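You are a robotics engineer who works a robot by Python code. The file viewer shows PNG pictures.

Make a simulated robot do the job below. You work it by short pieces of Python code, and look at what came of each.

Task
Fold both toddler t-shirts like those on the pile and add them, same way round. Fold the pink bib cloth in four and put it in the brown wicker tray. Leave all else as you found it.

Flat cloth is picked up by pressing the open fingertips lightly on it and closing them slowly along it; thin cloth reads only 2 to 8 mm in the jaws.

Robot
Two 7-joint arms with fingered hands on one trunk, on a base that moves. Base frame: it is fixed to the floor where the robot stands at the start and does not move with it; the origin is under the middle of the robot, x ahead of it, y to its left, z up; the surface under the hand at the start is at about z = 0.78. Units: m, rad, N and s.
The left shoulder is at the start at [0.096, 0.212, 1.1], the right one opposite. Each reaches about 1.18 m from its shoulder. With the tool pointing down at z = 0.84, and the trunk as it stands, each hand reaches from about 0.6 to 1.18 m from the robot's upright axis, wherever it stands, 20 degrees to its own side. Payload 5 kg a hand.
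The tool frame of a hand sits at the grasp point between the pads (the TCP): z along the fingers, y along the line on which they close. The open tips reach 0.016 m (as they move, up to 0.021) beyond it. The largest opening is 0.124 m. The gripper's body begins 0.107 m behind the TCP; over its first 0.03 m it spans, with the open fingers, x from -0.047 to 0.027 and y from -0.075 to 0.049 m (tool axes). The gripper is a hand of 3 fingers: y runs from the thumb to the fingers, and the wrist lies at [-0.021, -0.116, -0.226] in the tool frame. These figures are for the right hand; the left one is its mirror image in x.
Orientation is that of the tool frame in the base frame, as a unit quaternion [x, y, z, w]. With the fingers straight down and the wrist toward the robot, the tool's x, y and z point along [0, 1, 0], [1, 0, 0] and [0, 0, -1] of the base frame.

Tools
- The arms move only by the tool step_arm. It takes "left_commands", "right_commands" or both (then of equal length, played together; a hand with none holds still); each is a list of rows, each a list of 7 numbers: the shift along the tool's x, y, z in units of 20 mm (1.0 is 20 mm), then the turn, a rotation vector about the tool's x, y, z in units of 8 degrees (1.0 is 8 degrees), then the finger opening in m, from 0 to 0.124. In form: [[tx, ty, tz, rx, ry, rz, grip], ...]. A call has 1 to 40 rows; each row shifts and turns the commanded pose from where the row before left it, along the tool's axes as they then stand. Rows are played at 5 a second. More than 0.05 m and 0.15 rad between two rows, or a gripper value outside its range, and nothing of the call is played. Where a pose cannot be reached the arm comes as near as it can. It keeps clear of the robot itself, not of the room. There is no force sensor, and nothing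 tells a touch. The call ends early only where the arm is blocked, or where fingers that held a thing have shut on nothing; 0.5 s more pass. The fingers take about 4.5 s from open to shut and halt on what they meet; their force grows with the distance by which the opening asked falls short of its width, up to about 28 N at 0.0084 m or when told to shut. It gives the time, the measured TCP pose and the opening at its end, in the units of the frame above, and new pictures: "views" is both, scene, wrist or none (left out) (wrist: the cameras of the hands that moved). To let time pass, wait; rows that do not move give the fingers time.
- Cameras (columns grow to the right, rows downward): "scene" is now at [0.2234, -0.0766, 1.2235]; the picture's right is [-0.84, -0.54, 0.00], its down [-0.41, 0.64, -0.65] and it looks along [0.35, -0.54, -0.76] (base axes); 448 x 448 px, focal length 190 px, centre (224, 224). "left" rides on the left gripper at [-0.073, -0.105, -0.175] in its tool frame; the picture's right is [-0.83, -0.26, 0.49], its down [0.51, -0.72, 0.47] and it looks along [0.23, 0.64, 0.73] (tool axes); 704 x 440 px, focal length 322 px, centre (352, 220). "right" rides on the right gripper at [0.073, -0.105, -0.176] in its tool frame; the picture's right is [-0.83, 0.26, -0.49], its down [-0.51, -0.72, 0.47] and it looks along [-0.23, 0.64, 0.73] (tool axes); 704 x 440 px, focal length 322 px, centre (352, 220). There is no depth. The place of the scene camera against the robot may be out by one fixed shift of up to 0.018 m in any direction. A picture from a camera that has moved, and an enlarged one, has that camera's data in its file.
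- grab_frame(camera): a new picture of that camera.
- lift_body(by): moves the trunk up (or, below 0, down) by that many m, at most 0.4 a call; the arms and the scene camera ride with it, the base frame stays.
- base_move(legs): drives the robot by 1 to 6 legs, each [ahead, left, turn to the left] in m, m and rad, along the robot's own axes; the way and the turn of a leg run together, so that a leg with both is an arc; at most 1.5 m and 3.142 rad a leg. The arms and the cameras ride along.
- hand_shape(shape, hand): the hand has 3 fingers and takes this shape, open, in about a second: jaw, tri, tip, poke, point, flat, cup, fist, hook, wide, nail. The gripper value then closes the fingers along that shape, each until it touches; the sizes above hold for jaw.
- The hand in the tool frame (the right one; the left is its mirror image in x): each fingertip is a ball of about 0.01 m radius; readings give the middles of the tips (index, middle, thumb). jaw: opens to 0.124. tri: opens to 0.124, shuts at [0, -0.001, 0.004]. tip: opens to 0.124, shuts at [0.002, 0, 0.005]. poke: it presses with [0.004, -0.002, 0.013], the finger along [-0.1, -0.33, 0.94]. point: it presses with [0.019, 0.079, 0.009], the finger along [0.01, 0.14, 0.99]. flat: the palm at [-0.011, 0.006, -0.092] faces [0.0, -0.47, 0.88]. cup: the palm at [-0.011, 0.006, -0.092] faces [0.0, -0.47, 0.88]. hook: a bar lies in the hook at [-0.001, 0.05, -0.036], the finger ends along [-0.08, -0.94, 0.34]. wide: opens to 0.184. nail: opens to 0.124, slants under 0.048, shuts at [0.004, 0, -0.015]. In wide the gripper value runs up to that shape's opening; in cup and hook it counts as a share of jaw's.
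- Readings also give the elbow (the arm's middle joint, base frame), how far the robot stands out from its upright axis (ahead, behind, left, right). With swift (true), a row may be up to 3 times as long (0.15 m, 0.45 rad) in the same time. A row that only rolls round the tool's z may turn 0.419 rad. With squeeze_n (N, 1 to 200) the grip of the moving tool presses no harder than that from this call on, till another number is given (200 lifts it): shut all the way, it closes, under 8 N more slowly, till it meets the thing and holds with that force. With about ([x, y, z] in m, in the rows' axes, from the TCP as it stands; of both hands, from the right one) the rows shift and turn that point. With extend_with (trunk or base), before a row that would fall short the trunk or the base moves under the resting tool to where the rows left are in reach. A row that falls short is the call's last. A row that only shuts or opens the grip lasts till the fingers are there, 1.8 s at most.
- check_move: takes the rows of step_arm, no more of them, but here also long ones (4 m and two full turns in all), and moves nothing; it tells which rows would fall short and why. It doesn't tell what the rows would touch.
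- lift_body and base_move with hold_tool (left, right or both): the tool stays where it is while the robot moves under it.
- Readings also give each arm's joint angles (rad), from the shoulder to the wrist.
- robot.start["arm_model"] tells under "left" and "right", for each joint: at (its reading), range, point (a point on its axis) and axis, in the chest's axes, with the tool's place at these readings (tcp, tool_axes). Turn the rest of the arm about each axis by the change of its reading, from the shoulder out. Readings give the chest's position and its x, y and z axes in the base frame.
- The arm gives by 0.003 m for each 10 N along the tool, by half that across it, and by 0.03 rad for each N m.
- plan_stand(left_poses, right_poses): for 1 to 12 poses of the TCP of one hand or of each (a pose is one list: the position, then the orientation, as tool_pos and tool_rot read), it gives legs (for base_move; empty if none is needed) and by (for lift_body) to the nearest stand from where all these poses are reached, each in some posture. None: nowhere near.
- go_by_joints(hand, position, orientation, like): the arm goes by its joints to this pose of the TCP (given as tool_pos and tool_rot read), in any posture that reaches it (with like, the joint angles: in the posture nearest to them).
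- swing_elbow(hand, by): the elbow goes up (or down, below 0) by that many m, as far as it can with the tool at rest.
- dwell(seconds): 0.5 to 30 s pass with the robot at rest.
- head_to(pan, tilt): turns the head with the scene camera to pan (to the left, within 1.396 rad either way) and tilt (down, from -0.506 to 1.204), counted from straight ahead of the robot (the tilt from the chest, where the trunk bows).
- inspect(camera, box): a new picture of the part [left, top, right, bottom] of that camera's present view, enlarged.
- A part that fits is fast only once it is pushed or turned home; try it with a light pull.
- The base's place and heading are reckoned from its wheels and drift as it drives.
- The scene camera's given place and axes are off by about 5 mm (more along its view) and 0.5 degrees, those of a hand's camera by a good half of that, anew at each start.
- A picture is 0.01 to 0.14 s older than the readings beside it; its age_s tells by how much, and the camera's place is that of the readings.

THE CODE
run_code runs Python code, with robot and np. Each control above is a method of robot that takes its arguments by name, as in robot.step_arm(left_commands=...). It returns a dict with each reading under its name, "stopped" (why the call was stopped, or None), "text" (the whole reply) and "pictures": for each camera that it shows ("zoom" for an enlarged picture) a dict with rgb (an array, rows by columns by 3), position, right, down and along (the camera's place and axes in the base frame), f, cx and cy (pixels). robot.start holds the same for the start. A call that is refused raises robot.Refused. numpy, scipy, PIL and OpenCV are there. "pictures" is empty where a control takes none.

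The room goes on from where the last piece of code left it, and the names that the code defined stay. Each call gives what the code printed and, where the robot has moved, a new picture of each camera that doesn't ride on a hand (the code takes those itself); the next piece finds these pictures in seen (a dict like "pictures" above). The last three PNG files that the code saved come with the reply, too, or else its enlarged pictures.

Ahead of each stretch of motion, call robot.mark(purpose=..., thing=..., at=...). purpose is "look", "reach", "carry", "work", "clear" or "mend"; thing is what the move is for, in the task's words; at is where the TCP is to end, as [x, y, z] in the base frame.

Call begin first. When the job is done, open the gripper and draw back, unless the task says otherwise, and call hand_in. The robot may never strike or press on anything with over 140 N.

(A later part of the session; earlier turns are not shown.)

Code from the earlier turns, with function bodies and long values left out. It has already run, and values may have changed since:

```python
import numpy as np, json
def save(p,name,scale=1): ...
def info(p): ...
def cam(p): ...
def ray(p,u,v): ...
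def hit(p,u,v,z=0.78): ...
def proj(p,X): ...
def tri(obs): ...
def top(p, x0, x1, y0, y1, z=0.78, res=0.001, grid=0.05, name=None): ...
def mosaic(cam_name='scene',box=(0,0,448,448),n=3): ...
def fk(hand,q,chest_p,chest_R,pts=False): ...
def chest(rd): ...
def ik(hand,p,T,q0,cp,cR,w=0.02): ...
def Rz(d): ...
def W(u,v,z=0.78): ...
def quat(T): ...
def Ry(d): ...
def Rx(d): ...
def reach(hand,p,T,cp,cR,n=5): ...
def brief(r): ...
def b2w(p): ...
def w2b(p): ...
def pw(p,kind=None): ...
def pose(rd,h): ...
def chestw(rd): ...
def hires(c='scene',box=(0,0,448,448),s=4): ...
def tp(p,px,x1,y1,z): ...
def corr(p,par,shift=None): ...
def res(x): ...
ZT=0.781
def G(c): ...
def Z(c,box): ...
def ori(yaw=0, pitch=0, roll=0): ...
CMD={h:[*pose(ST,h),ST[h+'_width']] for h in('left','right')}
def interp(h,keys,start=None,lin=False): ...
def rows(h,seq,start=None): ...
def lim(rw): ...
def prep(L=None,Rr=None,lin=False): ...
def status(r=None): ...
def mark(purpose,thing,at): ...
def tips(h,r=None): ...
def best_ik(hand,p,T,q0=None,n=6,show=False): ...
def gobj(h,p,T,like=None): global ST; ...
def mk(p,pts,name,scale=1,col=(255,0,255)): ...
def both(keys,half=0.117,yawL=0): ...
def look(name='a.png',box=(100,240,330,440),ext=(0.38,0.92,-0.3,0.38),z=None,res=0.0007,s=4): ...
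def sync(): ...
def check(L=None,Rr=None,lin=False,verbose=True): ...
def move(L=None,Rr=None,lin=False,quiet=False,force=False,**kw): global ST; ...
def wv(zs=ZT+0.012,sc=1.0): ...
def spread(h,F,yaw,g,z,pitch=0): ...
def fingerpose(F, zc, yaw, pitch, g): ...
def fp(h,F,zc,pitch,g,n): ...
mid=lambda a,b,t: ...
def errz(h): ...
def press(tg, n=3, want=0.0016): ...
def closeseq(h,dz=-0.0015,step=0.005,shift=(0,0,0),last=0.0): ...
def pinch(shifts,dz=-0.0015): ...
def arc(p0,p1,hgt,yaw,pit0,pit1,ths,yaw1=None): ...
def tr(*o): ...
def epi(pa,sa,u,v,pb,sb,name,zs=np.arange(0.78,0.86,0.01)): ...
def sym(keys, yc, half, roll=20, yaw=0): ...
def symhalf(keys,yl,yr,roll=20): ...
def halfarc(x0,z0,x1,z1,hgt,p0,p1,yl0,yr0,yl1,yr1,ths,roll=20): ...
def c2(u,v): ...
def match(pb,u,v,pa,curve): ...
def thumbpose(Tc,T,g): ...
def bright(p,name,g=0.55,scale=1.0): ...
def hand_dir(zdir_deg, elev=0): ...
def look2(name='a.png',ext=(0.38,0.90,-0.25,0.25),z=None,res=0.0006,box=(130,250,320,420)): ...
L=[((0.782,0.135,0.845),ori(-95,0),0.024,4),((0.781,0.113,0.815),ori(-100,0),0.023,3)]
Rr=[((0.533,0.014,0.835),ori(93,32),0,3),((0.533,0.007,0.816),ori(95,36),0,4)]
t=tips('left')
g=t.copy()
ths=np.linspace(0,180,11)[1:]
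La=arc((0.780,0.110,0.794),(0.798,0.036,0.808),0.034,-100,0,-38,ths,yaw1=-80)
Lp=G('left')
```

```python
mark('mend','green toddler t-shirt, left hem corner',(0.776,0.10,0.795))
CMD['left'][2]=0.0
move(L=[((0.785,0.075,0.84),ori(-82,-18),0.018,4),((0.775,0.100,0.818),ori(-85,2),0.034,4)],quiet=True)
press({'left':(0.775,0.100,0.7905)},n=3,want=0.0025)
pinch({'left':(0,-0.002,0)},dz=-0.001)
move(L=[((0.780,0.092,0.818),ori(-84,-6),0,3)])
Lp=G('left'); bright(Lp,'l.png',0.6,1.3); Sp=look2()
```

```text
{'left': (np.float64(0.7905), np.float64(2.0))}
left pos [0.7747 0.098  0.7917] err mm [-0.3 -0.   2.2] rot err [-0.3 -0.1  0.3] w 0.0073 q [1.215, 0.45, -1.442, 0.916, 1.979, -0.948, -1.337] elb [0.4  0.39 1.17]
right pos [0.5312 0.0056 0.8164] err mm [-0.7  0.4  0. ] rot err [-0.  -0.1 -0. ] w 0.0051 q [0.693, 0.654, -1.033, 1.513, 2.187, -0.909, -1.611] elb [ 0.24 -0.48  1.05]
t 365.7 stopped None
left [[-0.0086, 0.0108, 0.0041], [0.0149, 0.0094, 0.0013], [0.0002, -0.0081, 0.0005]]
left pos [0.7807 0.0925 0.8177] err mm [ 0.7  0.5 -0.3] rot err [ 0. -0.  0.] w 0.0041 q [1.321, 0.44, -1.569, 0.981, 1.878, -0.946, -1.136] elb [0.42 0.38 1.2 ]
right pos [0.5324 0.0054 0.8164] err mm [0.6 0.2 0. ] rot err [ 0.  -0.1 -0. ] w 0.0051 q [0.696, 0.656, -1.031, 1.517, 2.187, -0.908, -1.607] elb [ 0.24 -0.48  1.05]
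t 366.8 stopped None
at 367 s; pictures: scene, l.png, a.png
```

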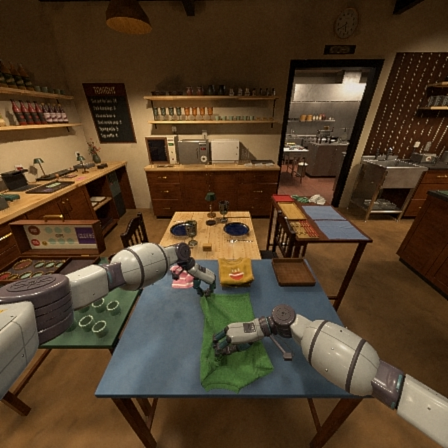

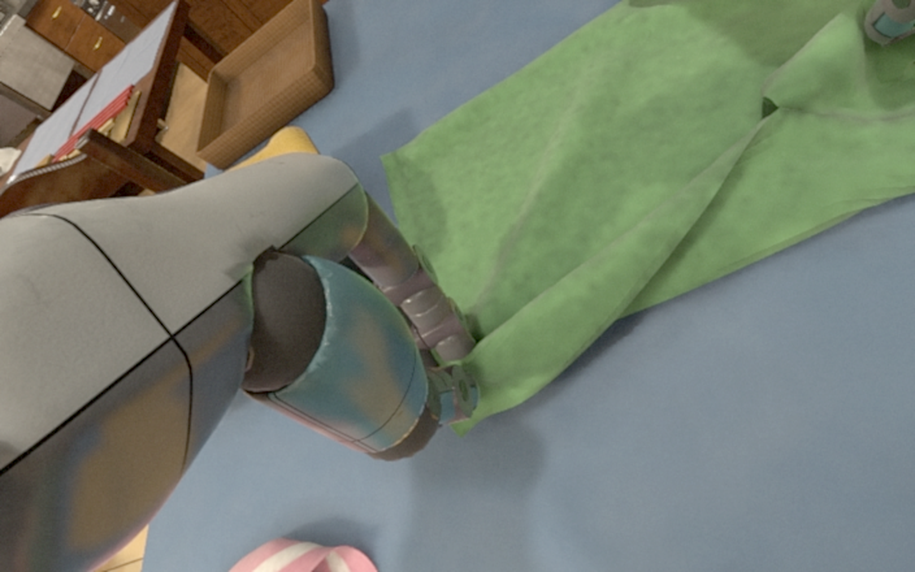

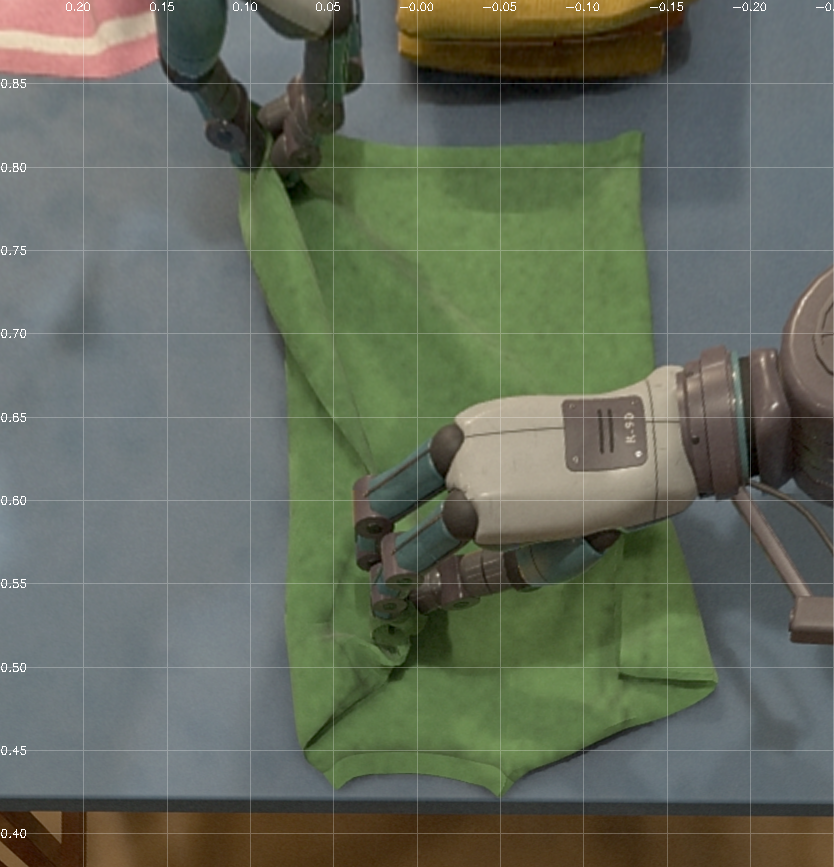

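```python
status()
```

```text
left pos [0.7807 0.0925 0.8177] err mm [ 0.7  0.5 -0.3] rot err [ 0. -0.  0.] w 0.0041 q [1.321, 0.44, -1.569, 0.981, 1.878, -0.946, -1.136] elb [0.42 0.38 1.2 ]
right pos [0.5324 0.0054 0.8164] err mm [0.6 0.2 0. ] rot err [ 0.  -0.1 -0. ] w 0.0051 q [0.696, 0.656, -1.031, 1.517, 2.187, -0.908, -1.607] elb [ 0.24 -0.48  1.05]
t 366.8 stopped None
at 367 s; pictures: none, as the robot has not moved
```

```python
p=look2('a.png',ext=(0.38,0.90,-0.25,0.25))
bright(p,'b.png',0.7,1.2)
pl=G('left'); bright(pl,'c.png',0.7,1.3)
```

```text
at 367 s; pictures: a.png, b.png, c.png
```

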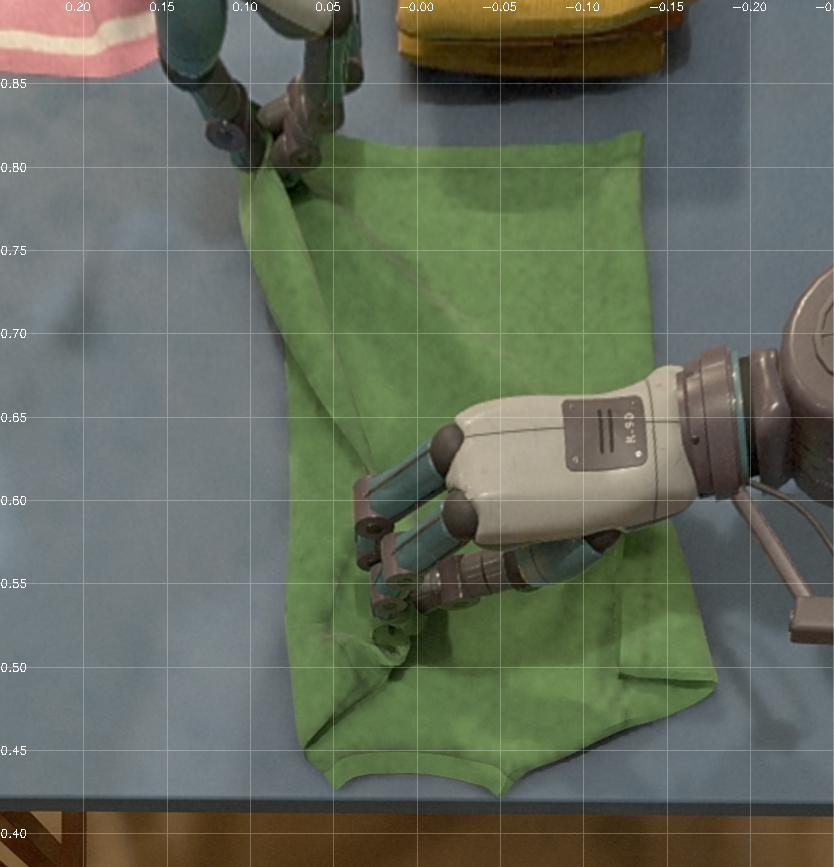

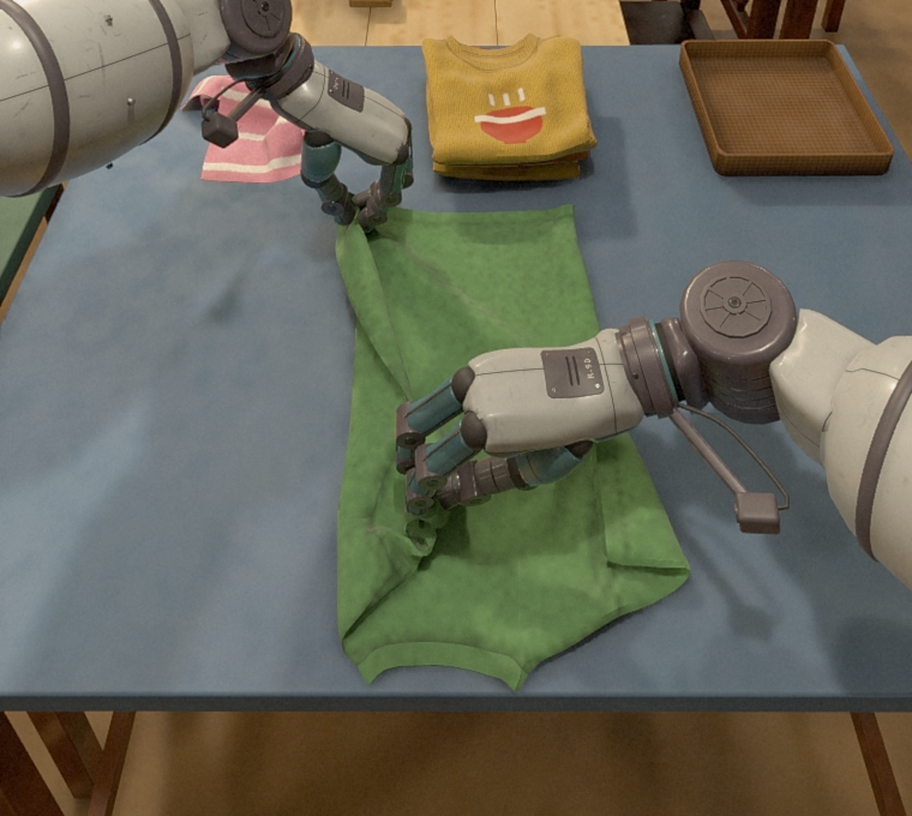

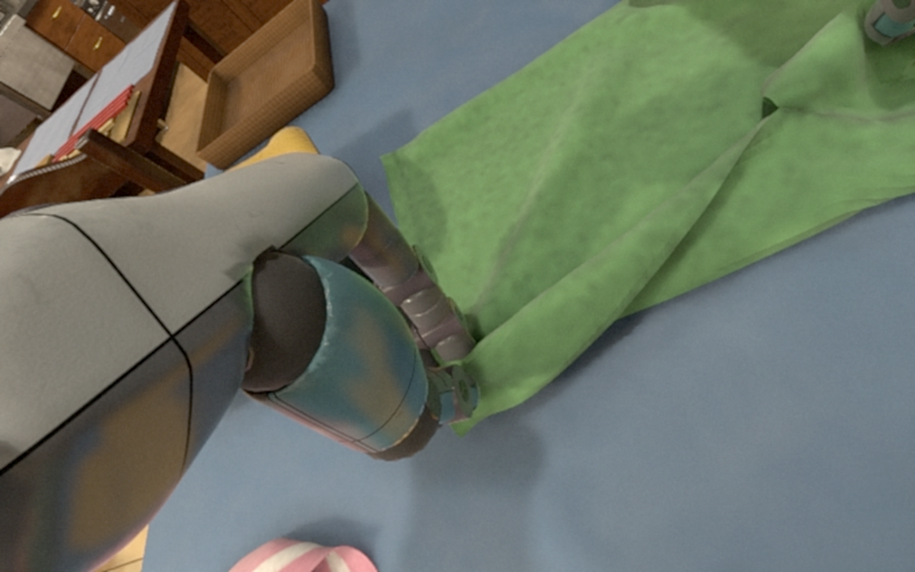

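```python
mark('work','green t-shirt',(0.797,0.047,0.809))
move(L=[((0.787,0.072,0.826),ori(-82,-20),0.0,3),((0.793,0.055,0.820),ori(-81,-32),0.0,3),((0.797,0.047,0.810),ori(-80,-38),0.0,2)])
p=look2('a.png',ext=(0.38,0.90,-0.25,0.25))
bright(p,'b.png',0.7,1.2)
pl=G('left'); bright(pl,'c.png',0.7,1.3)
```

```text
left pos [0.7972 0.0463 0.8098] err mm [ 0.2 -0.7 -0.2] rot err [-0.1  0.3 -0.1] w 0.0038 q [1.41, 0.045, -1.815, 0.593, 1.604, -1.196, -0.82] elb [0.47 0.2  1.23]
right pos [0.5321 0.005  0.8165] err mm [ 0.3 -0.2  0.1] rot err [ 0.  -0.1 -0. ] w 0.0051 q [0.696, 0.656, -1.031, 1.517, 2.187, -0.909, -1.609] elb [ 0.24 -0.48  1.05]
t 369.2 stopped None
at 369 s; pictures: scene, a.png, b.png, c.png
```

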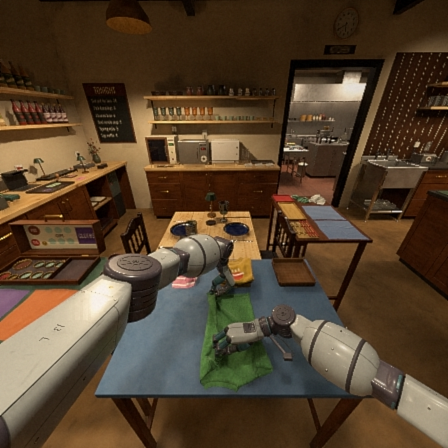

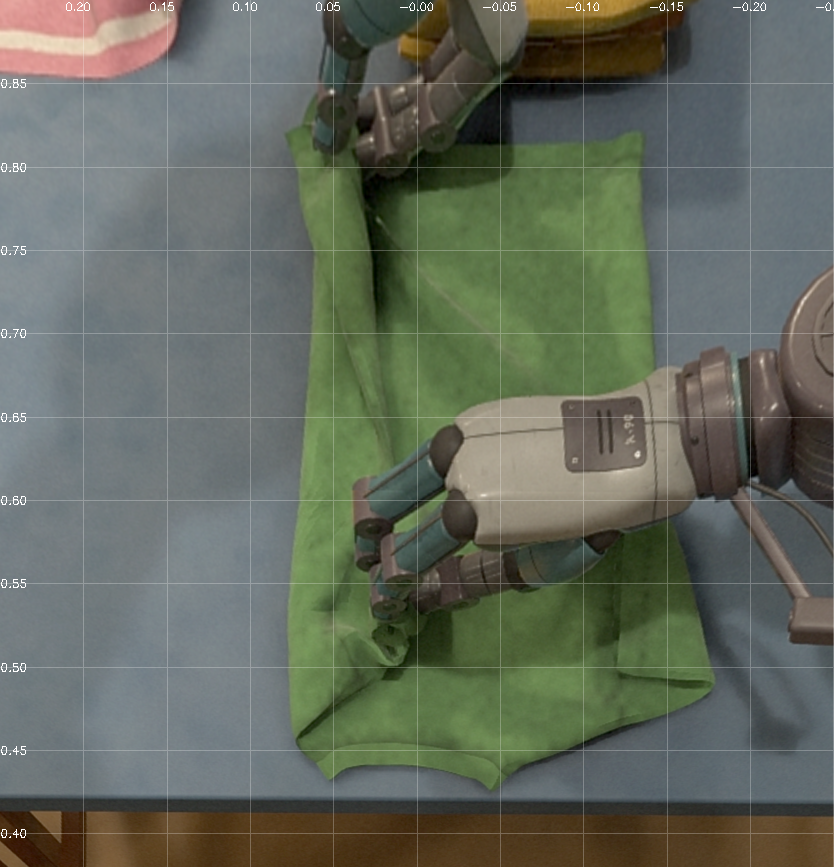

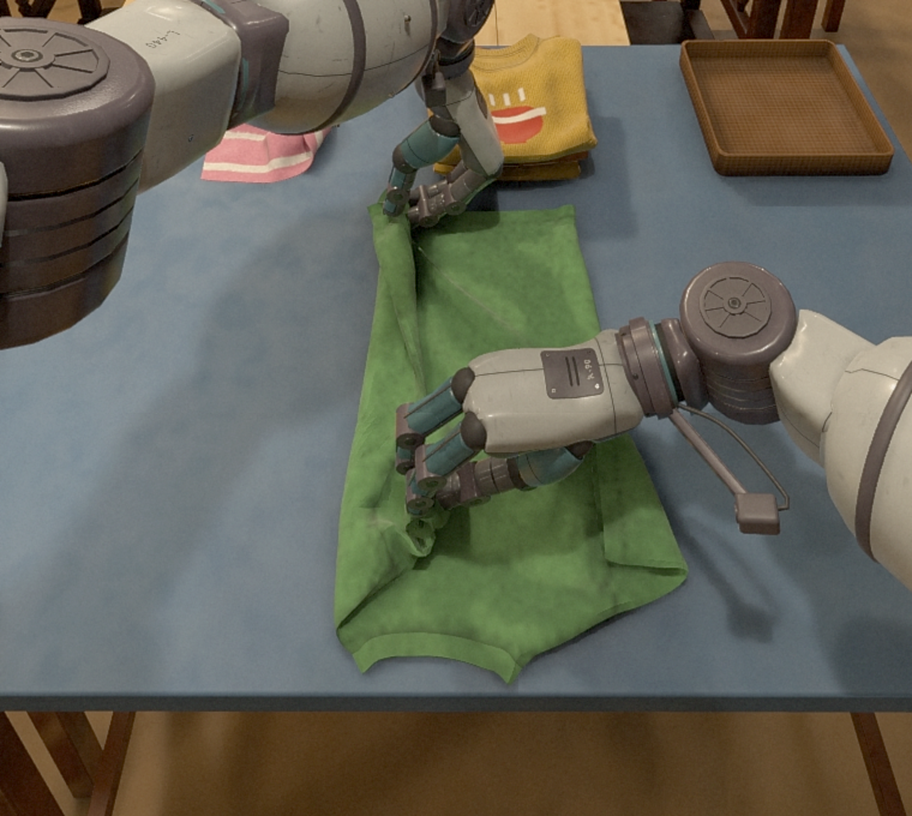

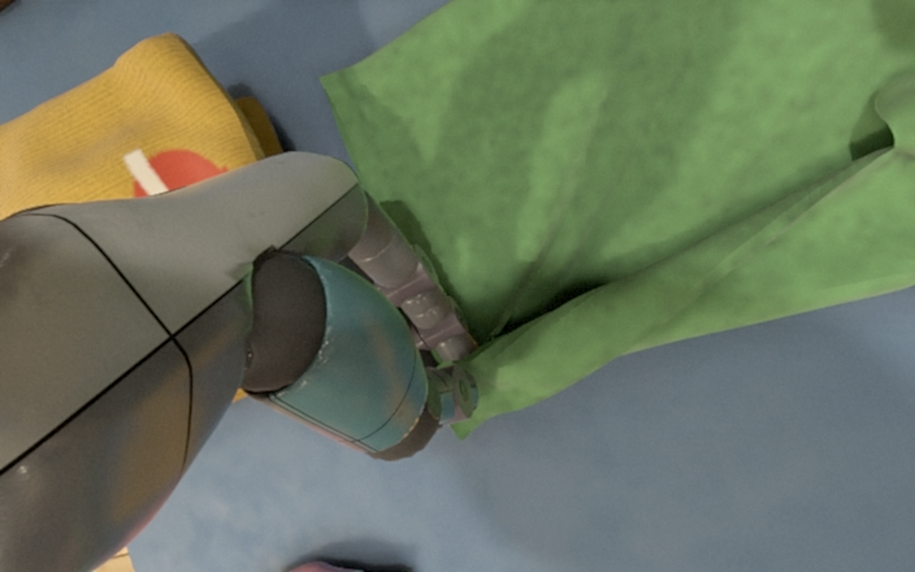

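```python
q=hires('scene',(195,265,255,345),6); bright(q,'a.png',0.6,2.0)
pr=G('right'); bright(pr,'b.png',0.7,1.4)
q2=hires('left',(300,150,700,380),3); bright(q2,'c.png',0.7,1.0)
```

```text
at 369 s; pictures: a.png, b.png, c.png
```

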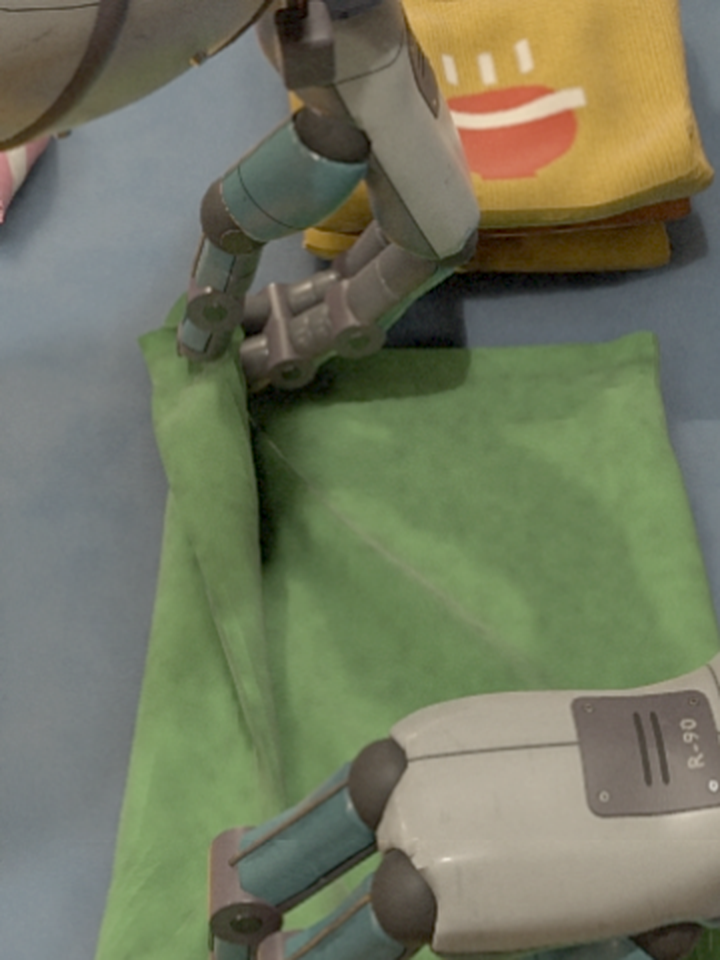

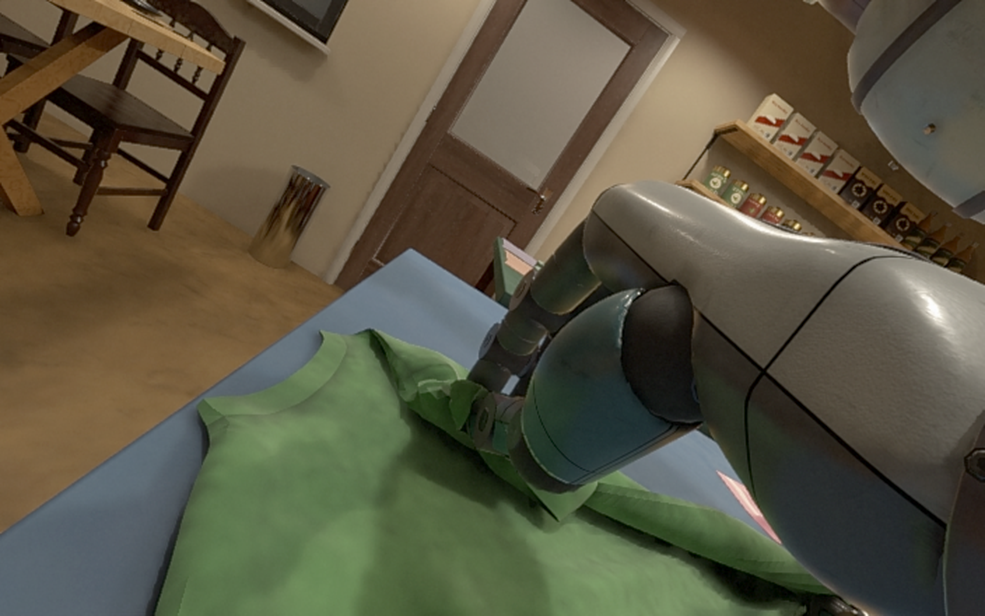

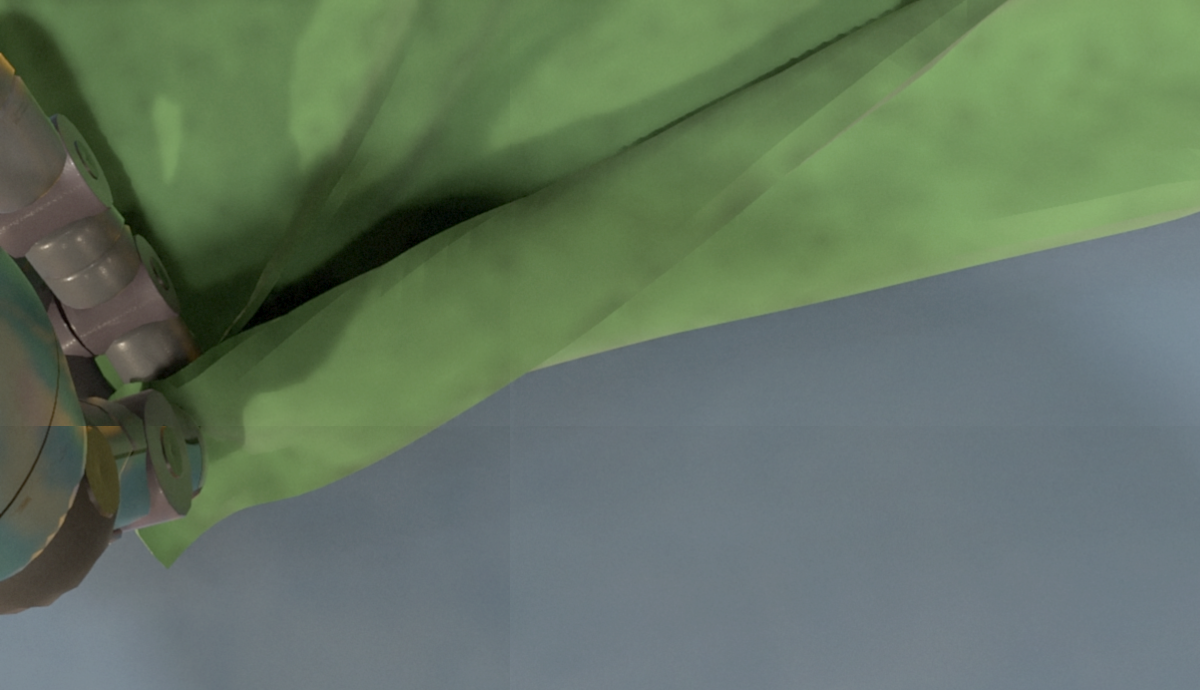

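```python
mark('clear','green t-shirt',(0.79,0.03,0.89))
move(L=[((0.797,0.042,0.810),ori(-80,-38),0.016,2),((0.797,0.030,0.822),ori(-80,-38),0.028,2),((0.795,0.018,0.850),ori(-81,-32),0.030,2),((0.785,0.015,0.895),ori(-83,-20),0.034,3)],
     Rr=[((0.532,0.002,0.816),ori(95,36),0.016,2),((0.532,-0.008,0.828),ori(95,36),0.028,2),((0.540,-0.030,0.860),ori(93,30),0.030,2),((0.580,-0.110,0.905),ori(88,16),0.034,3)])
p=look2('a.png',ext=(0.38,0.90,-0.25,0.25))
bright(p,'b.png',0.7,1.2)
pl=G('left'); bright(pl,'c.png',0.7,1.3)
```

```text
left pos [0.7845 0.0156 0.8936] err mm [-0.5  0.6 -1.4] rot err [-0.1 -0.2 -0.1] w 0.0324 q [1.492, 0.286, -1.714, 1.009, 1.716, -1.068, -0.787] elb [0.47 0.31 1.27]
right pos [ 0.5793 -0.1094  0.9049] err mm [-0.7  0.6 -0.1] rot err [ 0.1 -0.3  0.2] w 0.0343 q [0.942, 0.883, -1.141, 1.721, 1.901, -0.876, -1.129] elb [ 0.26 -0.56  1.16]
t 372.4 stopped None
at 372 s; pictures: scene, a.png, b.png, c.png
```

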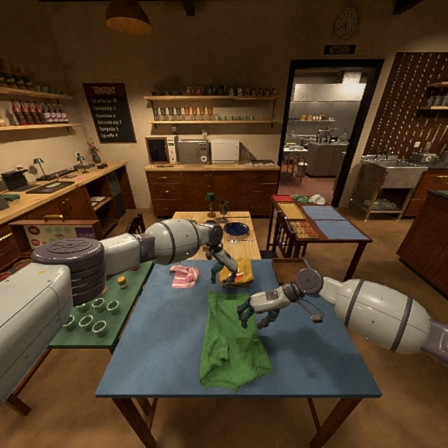

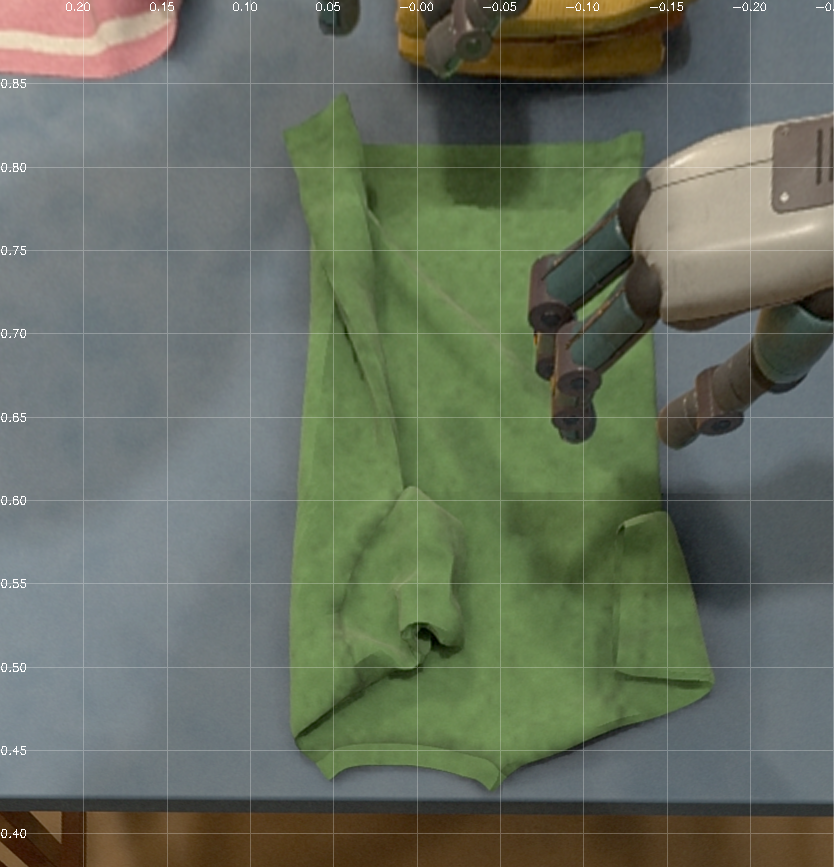

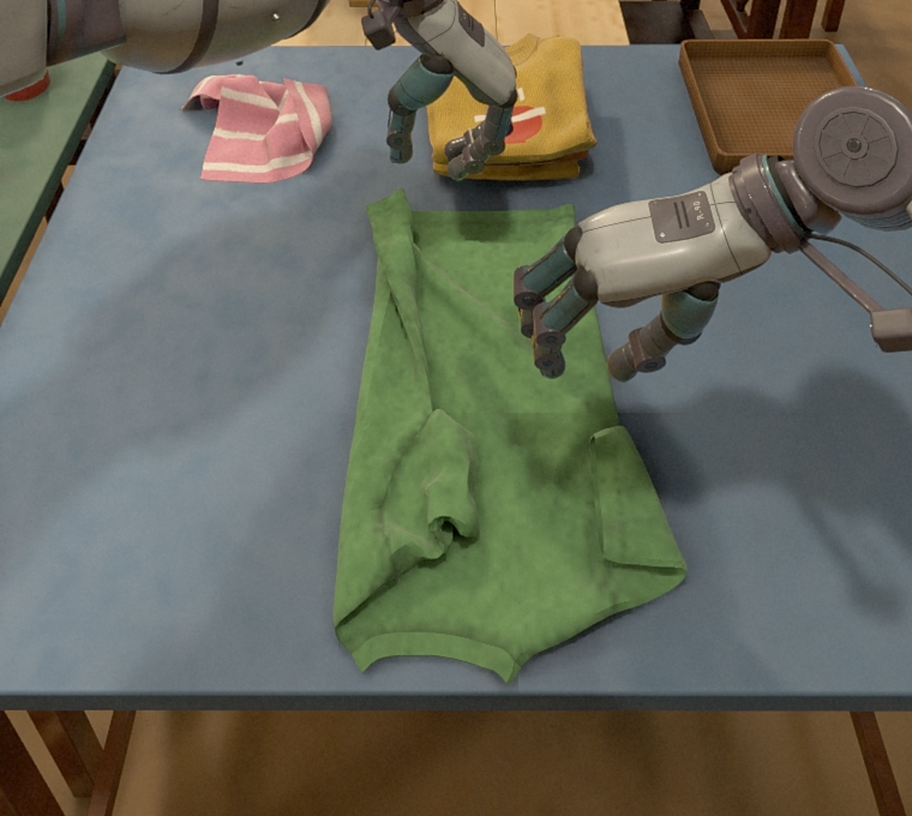

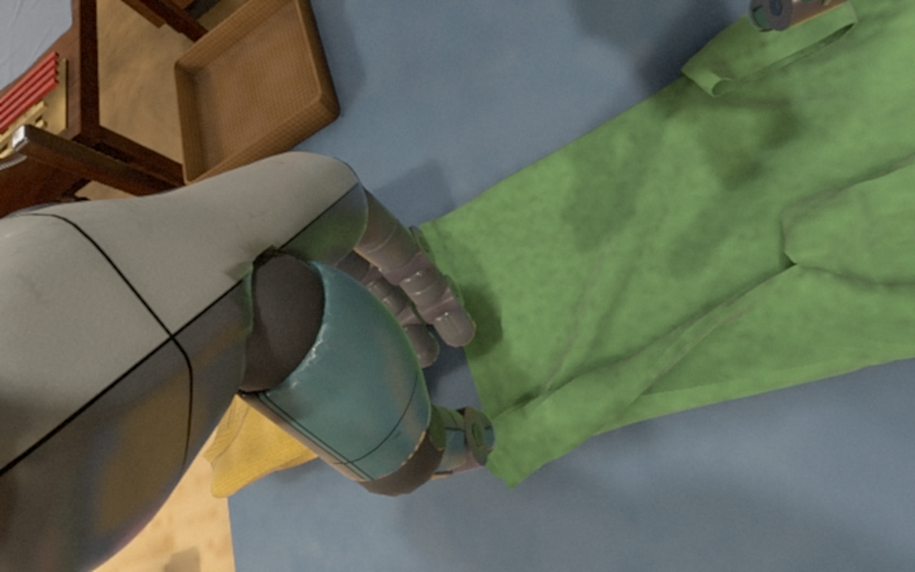

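```python
q=hires('scene',(198,280,238,320),6); bright(q,'a.png',0.6,3.0)
q2=hires('left',(320,260,520,400),5); bright(q2,'c.png',0.7,1.0)
print(tr((p,1.2,367,209),(pl,1.3,513,487)))
print(tips('left'))
pr=G('right'); bright(pr,'b.png',0.7,1.4)
```

```text
[0.8003 0.0795 0.805 ] [0.0028 0.0028]
[0.80031201 0.07949207 0.80504159]
[[ 0.77765471 -0.00874596  0.87981748]
 [ 0.80267851 -0.00574932  0.87914699]
 [ 0.78153853  0.04325439  0.89983971]]
at 372 s; pictures: a.png, c.png, b.png
```

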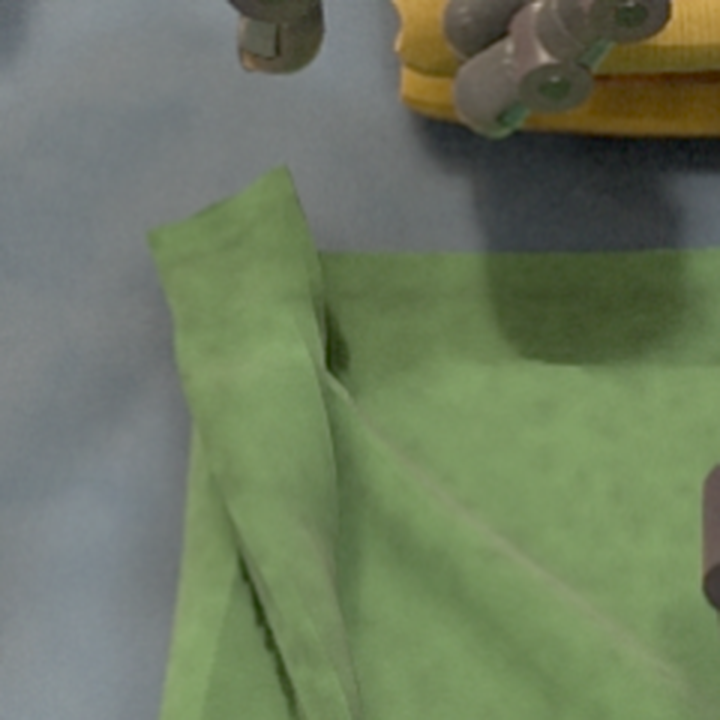

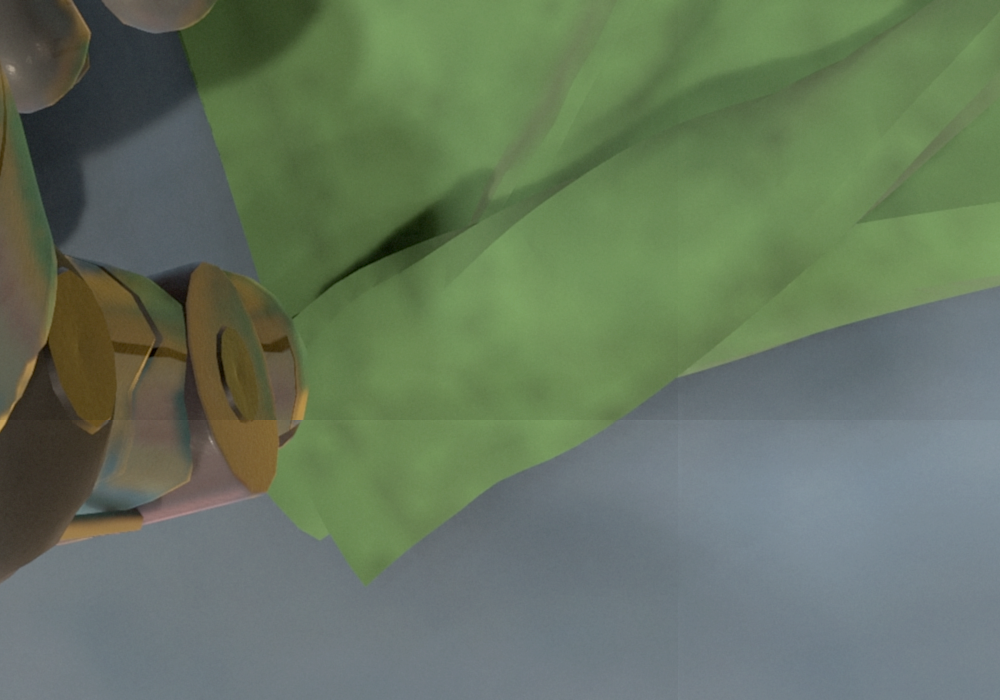

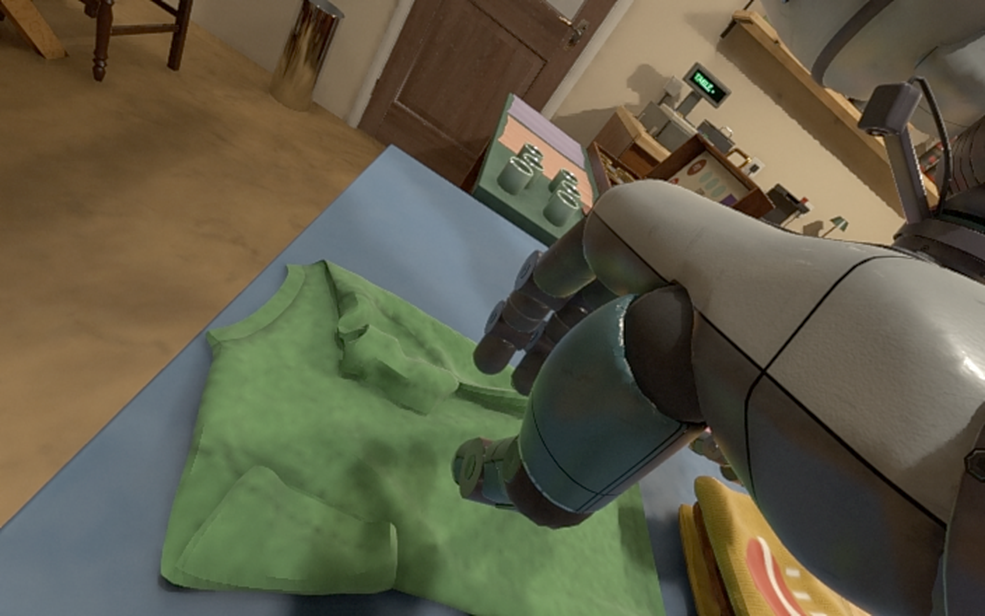

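```python
tr((q,3,149,233),(q2,1,367,584))
for z in (0.79,0.795,0.80,0.805,0.81,0.815):
    print(z,[hit(q2,u,v,z).round(3) for u,v in [(367,584),(500,482),(600,432),(680,378),(325,538)]])
    print('   ',[hit(q,u/3,v/3,z).round(3) for u,v in [(149,233),(172,310),(180,370),(195,420),(285,168)]])
```

```text
[0.8006 0.0802 0.8089] [0.0028 0.0028]
0.79 [array([0.807, 0.086, 0.79 ]), array([0.778, 0.076, 0.79 ]), array([0.758, 0.073, 0.79 ]), array([0.742, 0.069, 0.79 ]), array([0.812, 0.077, 0.79 ])]
    [array([0.817, 0.08 , 0.79 ]), array([0.791, 0.071, 0.79 ]), array([0.771, 0.068, 0.79 ]), array([0.756, 0.063, 0.79 ]), array([0.839, 0.043, 0.79 ])]
0.795 [array([0.806, 0.085, 0.795]), array([0.777, 0.076, 0.795]), array([0.757, 0.073, 0.795]), array([0.741, 0.068, 0.795]), array([0.81 , 0.076, 0.795])]
    [array([0.812, 0.079, 0.795]), array([0.787, 0.071, 0.795]), array([0.767, 0.067, 0.795]), array([0.752, 0.062, 0.795]), array([0.834, 0.043, 0.795])]
0.8 [array([0.804, 0.084, 0.8  ]), array([0.776, 0.075, 0.8  ]), array([0.756, 0.072, 0.8  ]), array([0.741, 0.068, 0.8  ]), array([0.809, 0.076, 0.8  ])]
    [array([0.808, 0.078, 0.8  ]), array([0.782, 0.07 , 0.8  ]), array([0.763, 0.067, 0.8  ]), array([0.748, 0.062, 0.8  ]), array([0.83 , 0.042, 0.8  ])]
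0.805 [array([0.802, 0.084, 0.805]), array([0.774, 0.074, 0.805]), array([0.756, 0.072, 0.805]), array([0.74 , 0.067, 0.805]), array([0.807, 0.075, 0.805])]
    [array([0.804, 0.078, 0.805]), array([0.778, 0.07 , 0.805]), array([0.759, 0.066, 0.805]), array([0.744, 0.062, 0.805]), array([0.826, 0.042, 0.805])]
0.81 [array([0.801, 0.083, 0.81 ]), array([0.773, 0.074, 0.81 ]), array([0.755, 0.071, 0.81 ]), array([0.74 , 0.067, 0.81 ]), array([0.805, 0.074, 0.81 ])]
    [array([0.799, 0.077, 0.81 ]), array([0.774, 0.069, 0.81 ]), array([0.755, 0.066, 0.81 ]), array([0.74 , 0.061, 0.81 ]), array([0.821, 0.042, 0.81 ])]
0.815 [array([0.799, 0.082, 0.815]), array([0.772, 0.073, 0.815]), array([0.754, 0.071, 0.815]), array([0.739, 0.067, 0.815]), array([0.803, 0.074, 0.815])]
    [array([0.795, 0.077, 0.815]), array([0.77 , 0.069, 0.815]), array([0.751, 0.065, 0.815]), array([0.736, 0.061, 0.815]), array([0.817, 0.041, 0.815])]
at 372 s; pictures: none, as the robot has not moved
```

```python
T=ori(-84,38); g=0.056
th=lambda y,z,gg=g,x=0.786: thumbpose((x,y,z),T,gg)
mark('mend','green t-shirt',th(0.077,0.7905))
K=[((0.783,0.06,0.880),ori(-84,8),0.045,4),(th(0.108,0.815),T,g,4),(th(0.098,0.7925),T,g,2),(th(0.077,0.7905),T,g,3)]
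print([k[0] for k in K])
if check(L=K):
    move(L=K)
    print(tips('left'))
    q=hires('scene',(195,275,245,325),6); bright(q,'a.png',0.6,2.5)
    q2=hires('left',(300,180,560,400),4); bright(q2,'c.png',0.7,1.0)
```

```text
[(0.783, 0.06, 0.88), array([0.78897817, 0.07966465, 0.841067  ]), array([0.78897817, 0.06966465, 0.818567  ]), array([0.78897817, 0.04866465, 0.816567  ])]
rows 13 {'left': (0.014, 0.131)} every row is in reach
left pos [0.7882 0.049  0.8158] err mm [-0.8  0.4 -0.8] rot err [ 0.1 -0.   0. ] w 0.054 q [1.04, 0.325, -1.054, 0.592, 2.421, -1.187, -1.876] elb [0.38 0.33 1.1 ]
right pos [ 0.5792 -0.1093  0.9053] err mm [-0.8  0.7  0.3] rot err [ 0.1 -0.3  0.2] w 0.0343 q [0.944, 0.885, -1.141, 1.723, 1.901, -0.876, -1.129] elb [ 0.26 -0.56  1.16]
t 375.6 stopped None
[[0.78299902 0.01561019 0.83515311]
 [0.80773437 0.01847642 0.83549528]
 [0.78510869 0.07592237 0.78917627]]
at 376 s; pictures: scene, a.png, c.png
```

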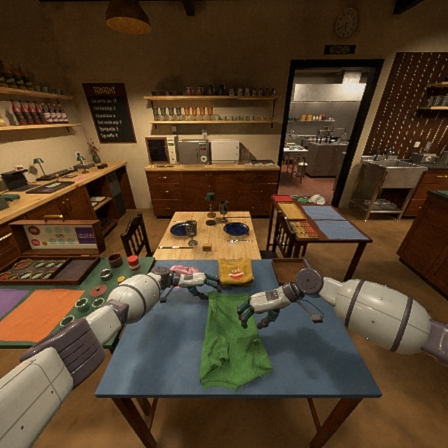

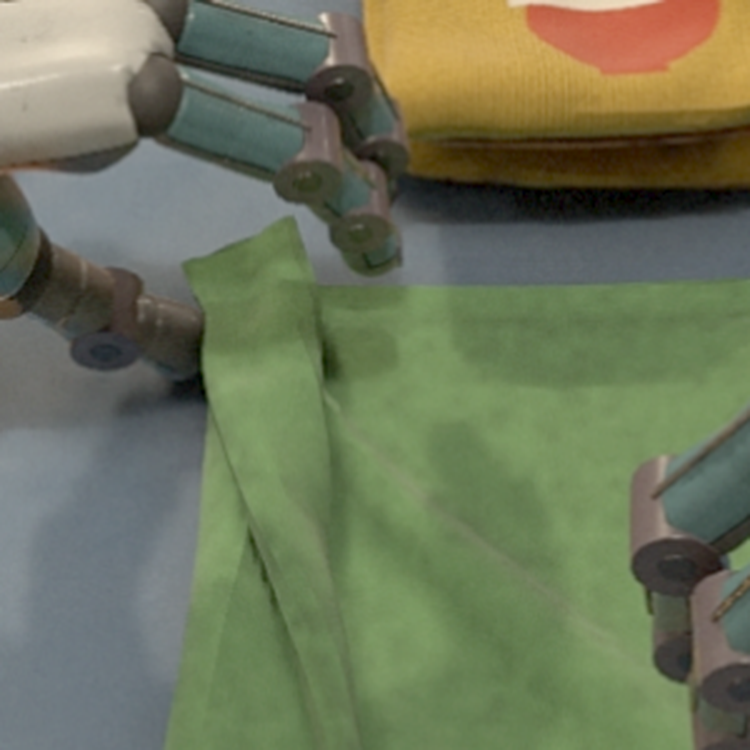

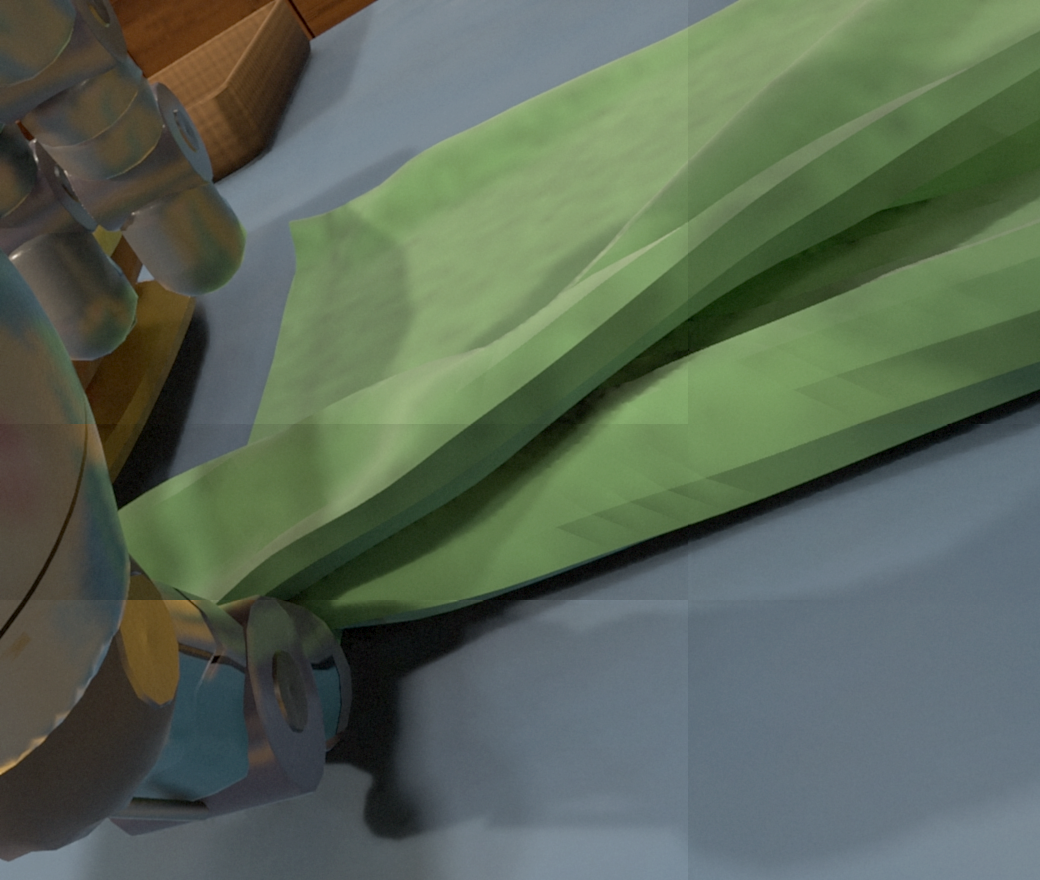

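```python
S=[(th(0.072,0.795,0.052),T,0.052),(th(0.067,0.802,0.046),T,0.046),(th(0.064,0.809,0.040),T,0.040)]
for gg in (0.034,0.028,0.022,0.016,0.012): S.append((th(0.063,0.812,gg),T,gg))
S+= [(th(0.063,0.812,0.005),T,0.0)]*3
move(L=S)
print(tips('left'))
q=hires('scene',(195,275,245,325),6); bright(q,'a.png',0.6,2.5)
q2=hires('left',(300,180,560,400),4); bright(q2,'c.png',0.7,1.0)
```

```text
left pos [0.7866 0.0549 0.8217] err mm [-0.2  0.2 -0.7] rot err [ 0.1 -0.   0. ] w 0.0 q [1.033, 0.347, -1.038, 0.63, 2.407, -1.183, -1.857] elb [0.38 0.34 1.1 ]
right pos [ 0.5793 -0.1094  0.9051] err mm [-0.7  0.6  0.1] rot err [ 0.1 -0.3  0.2] w 0.0343 q [0.944, 0.885, -1.141, 1.723, 1.901, -0.876, -1.129] elb [ 0.26 -0.56  1.16]
t 378.9 stopped None
[[0.77767725 0.04634757 0.82032268]
 [0.80227557 0.05241826 0.81956819]
 [0.78742376 0.0588091  0.81605236]]
at 380 s; pictures: scene, a.png, c.png
```

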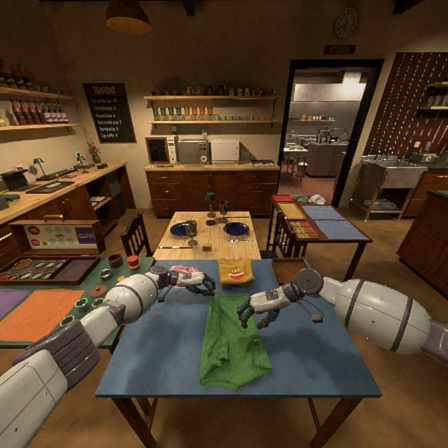

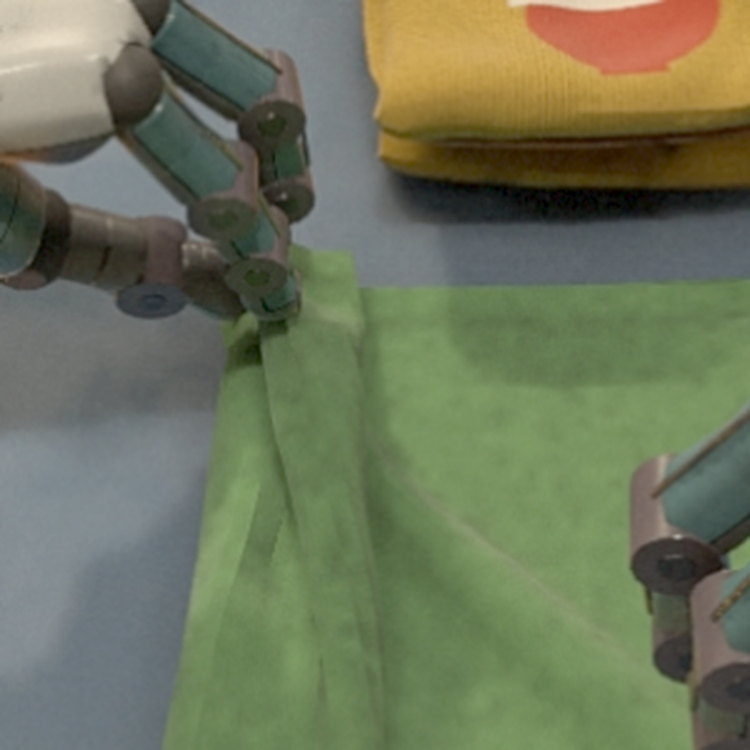

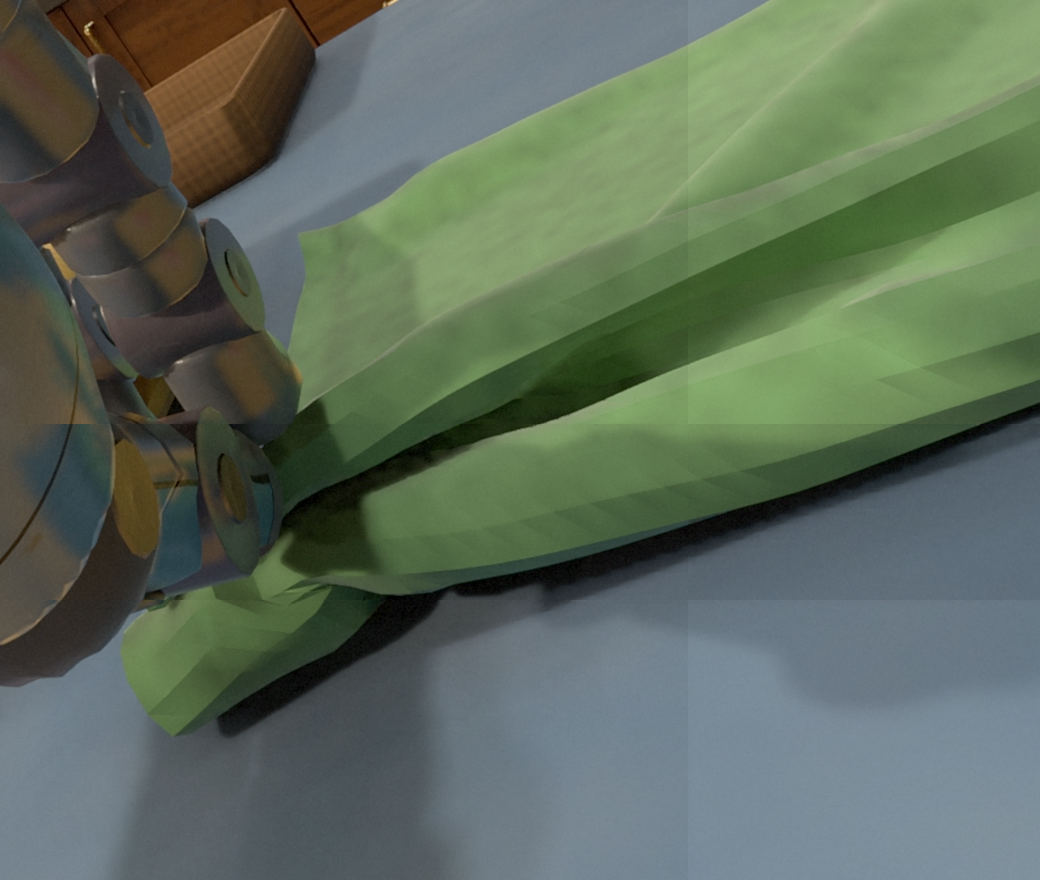

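```python
mark('reach','green t-shirt',(0.545,-0.12,0.815))
KL=[((0.775,0.058,0.850),ori(-84,38),0.015,2),((0.68,0.02,0.885),ori(-86,37),0.030,4),((0.575,-0.04,0.875),ori(-88,36),0.040,4),((0.550,-0.075,0.855),ori(-88,36),0.044,2)]
KR=[((0.62,-0.14,0.91),ori(87,14),0.034,2),((0.73,-0.16,0.90),ori(83,8),0.034,4),((0.785,-0.135,0.865),ori(80,3),0.034,4),((0.79,-0.125,0.850),ori(80,2),0.034,2)]
if check(L=KL,Rr=KR):
    move(L=KL,Rr=KR)
    p=look2('a.png',ext=(0.38,0.90,-0.25,0.25))
    pl=G('left'); bright(pl,'b.png',0.7,1.5)
    pr=G('right'); bright(pr,'c.png',0.7,1.5)
```

```text
rows 12 {'left': (0.033, 0.01), 'right': (0.0314, 0.031)} every row is in reach
left pos [ 0.5504 -0.0751  0.8547] err mm [ 0.4 -0.1 -0.3] rot err [-0.2 -0.1 -0. ] w 0.0443 q [0.85, 0.653, -1.243, 1.611, 2.246, -0.607, -1.508] elb [0.28 0.47 1.08]
right pos [ 0.7907 -0.1245  0.8505] err mm [0.7 0.5 0.5] rot err [-0.1 -0.  -0. ] w 0.0343 q [1.178, 0.51, -1.227, 1.025, 1.765, -1.031, -1.152] elb [ 0.39 -0.42  1.17]
t 383.7 stopped None
at 384 s; pictures: scene, a.png, b.png, c.png
```

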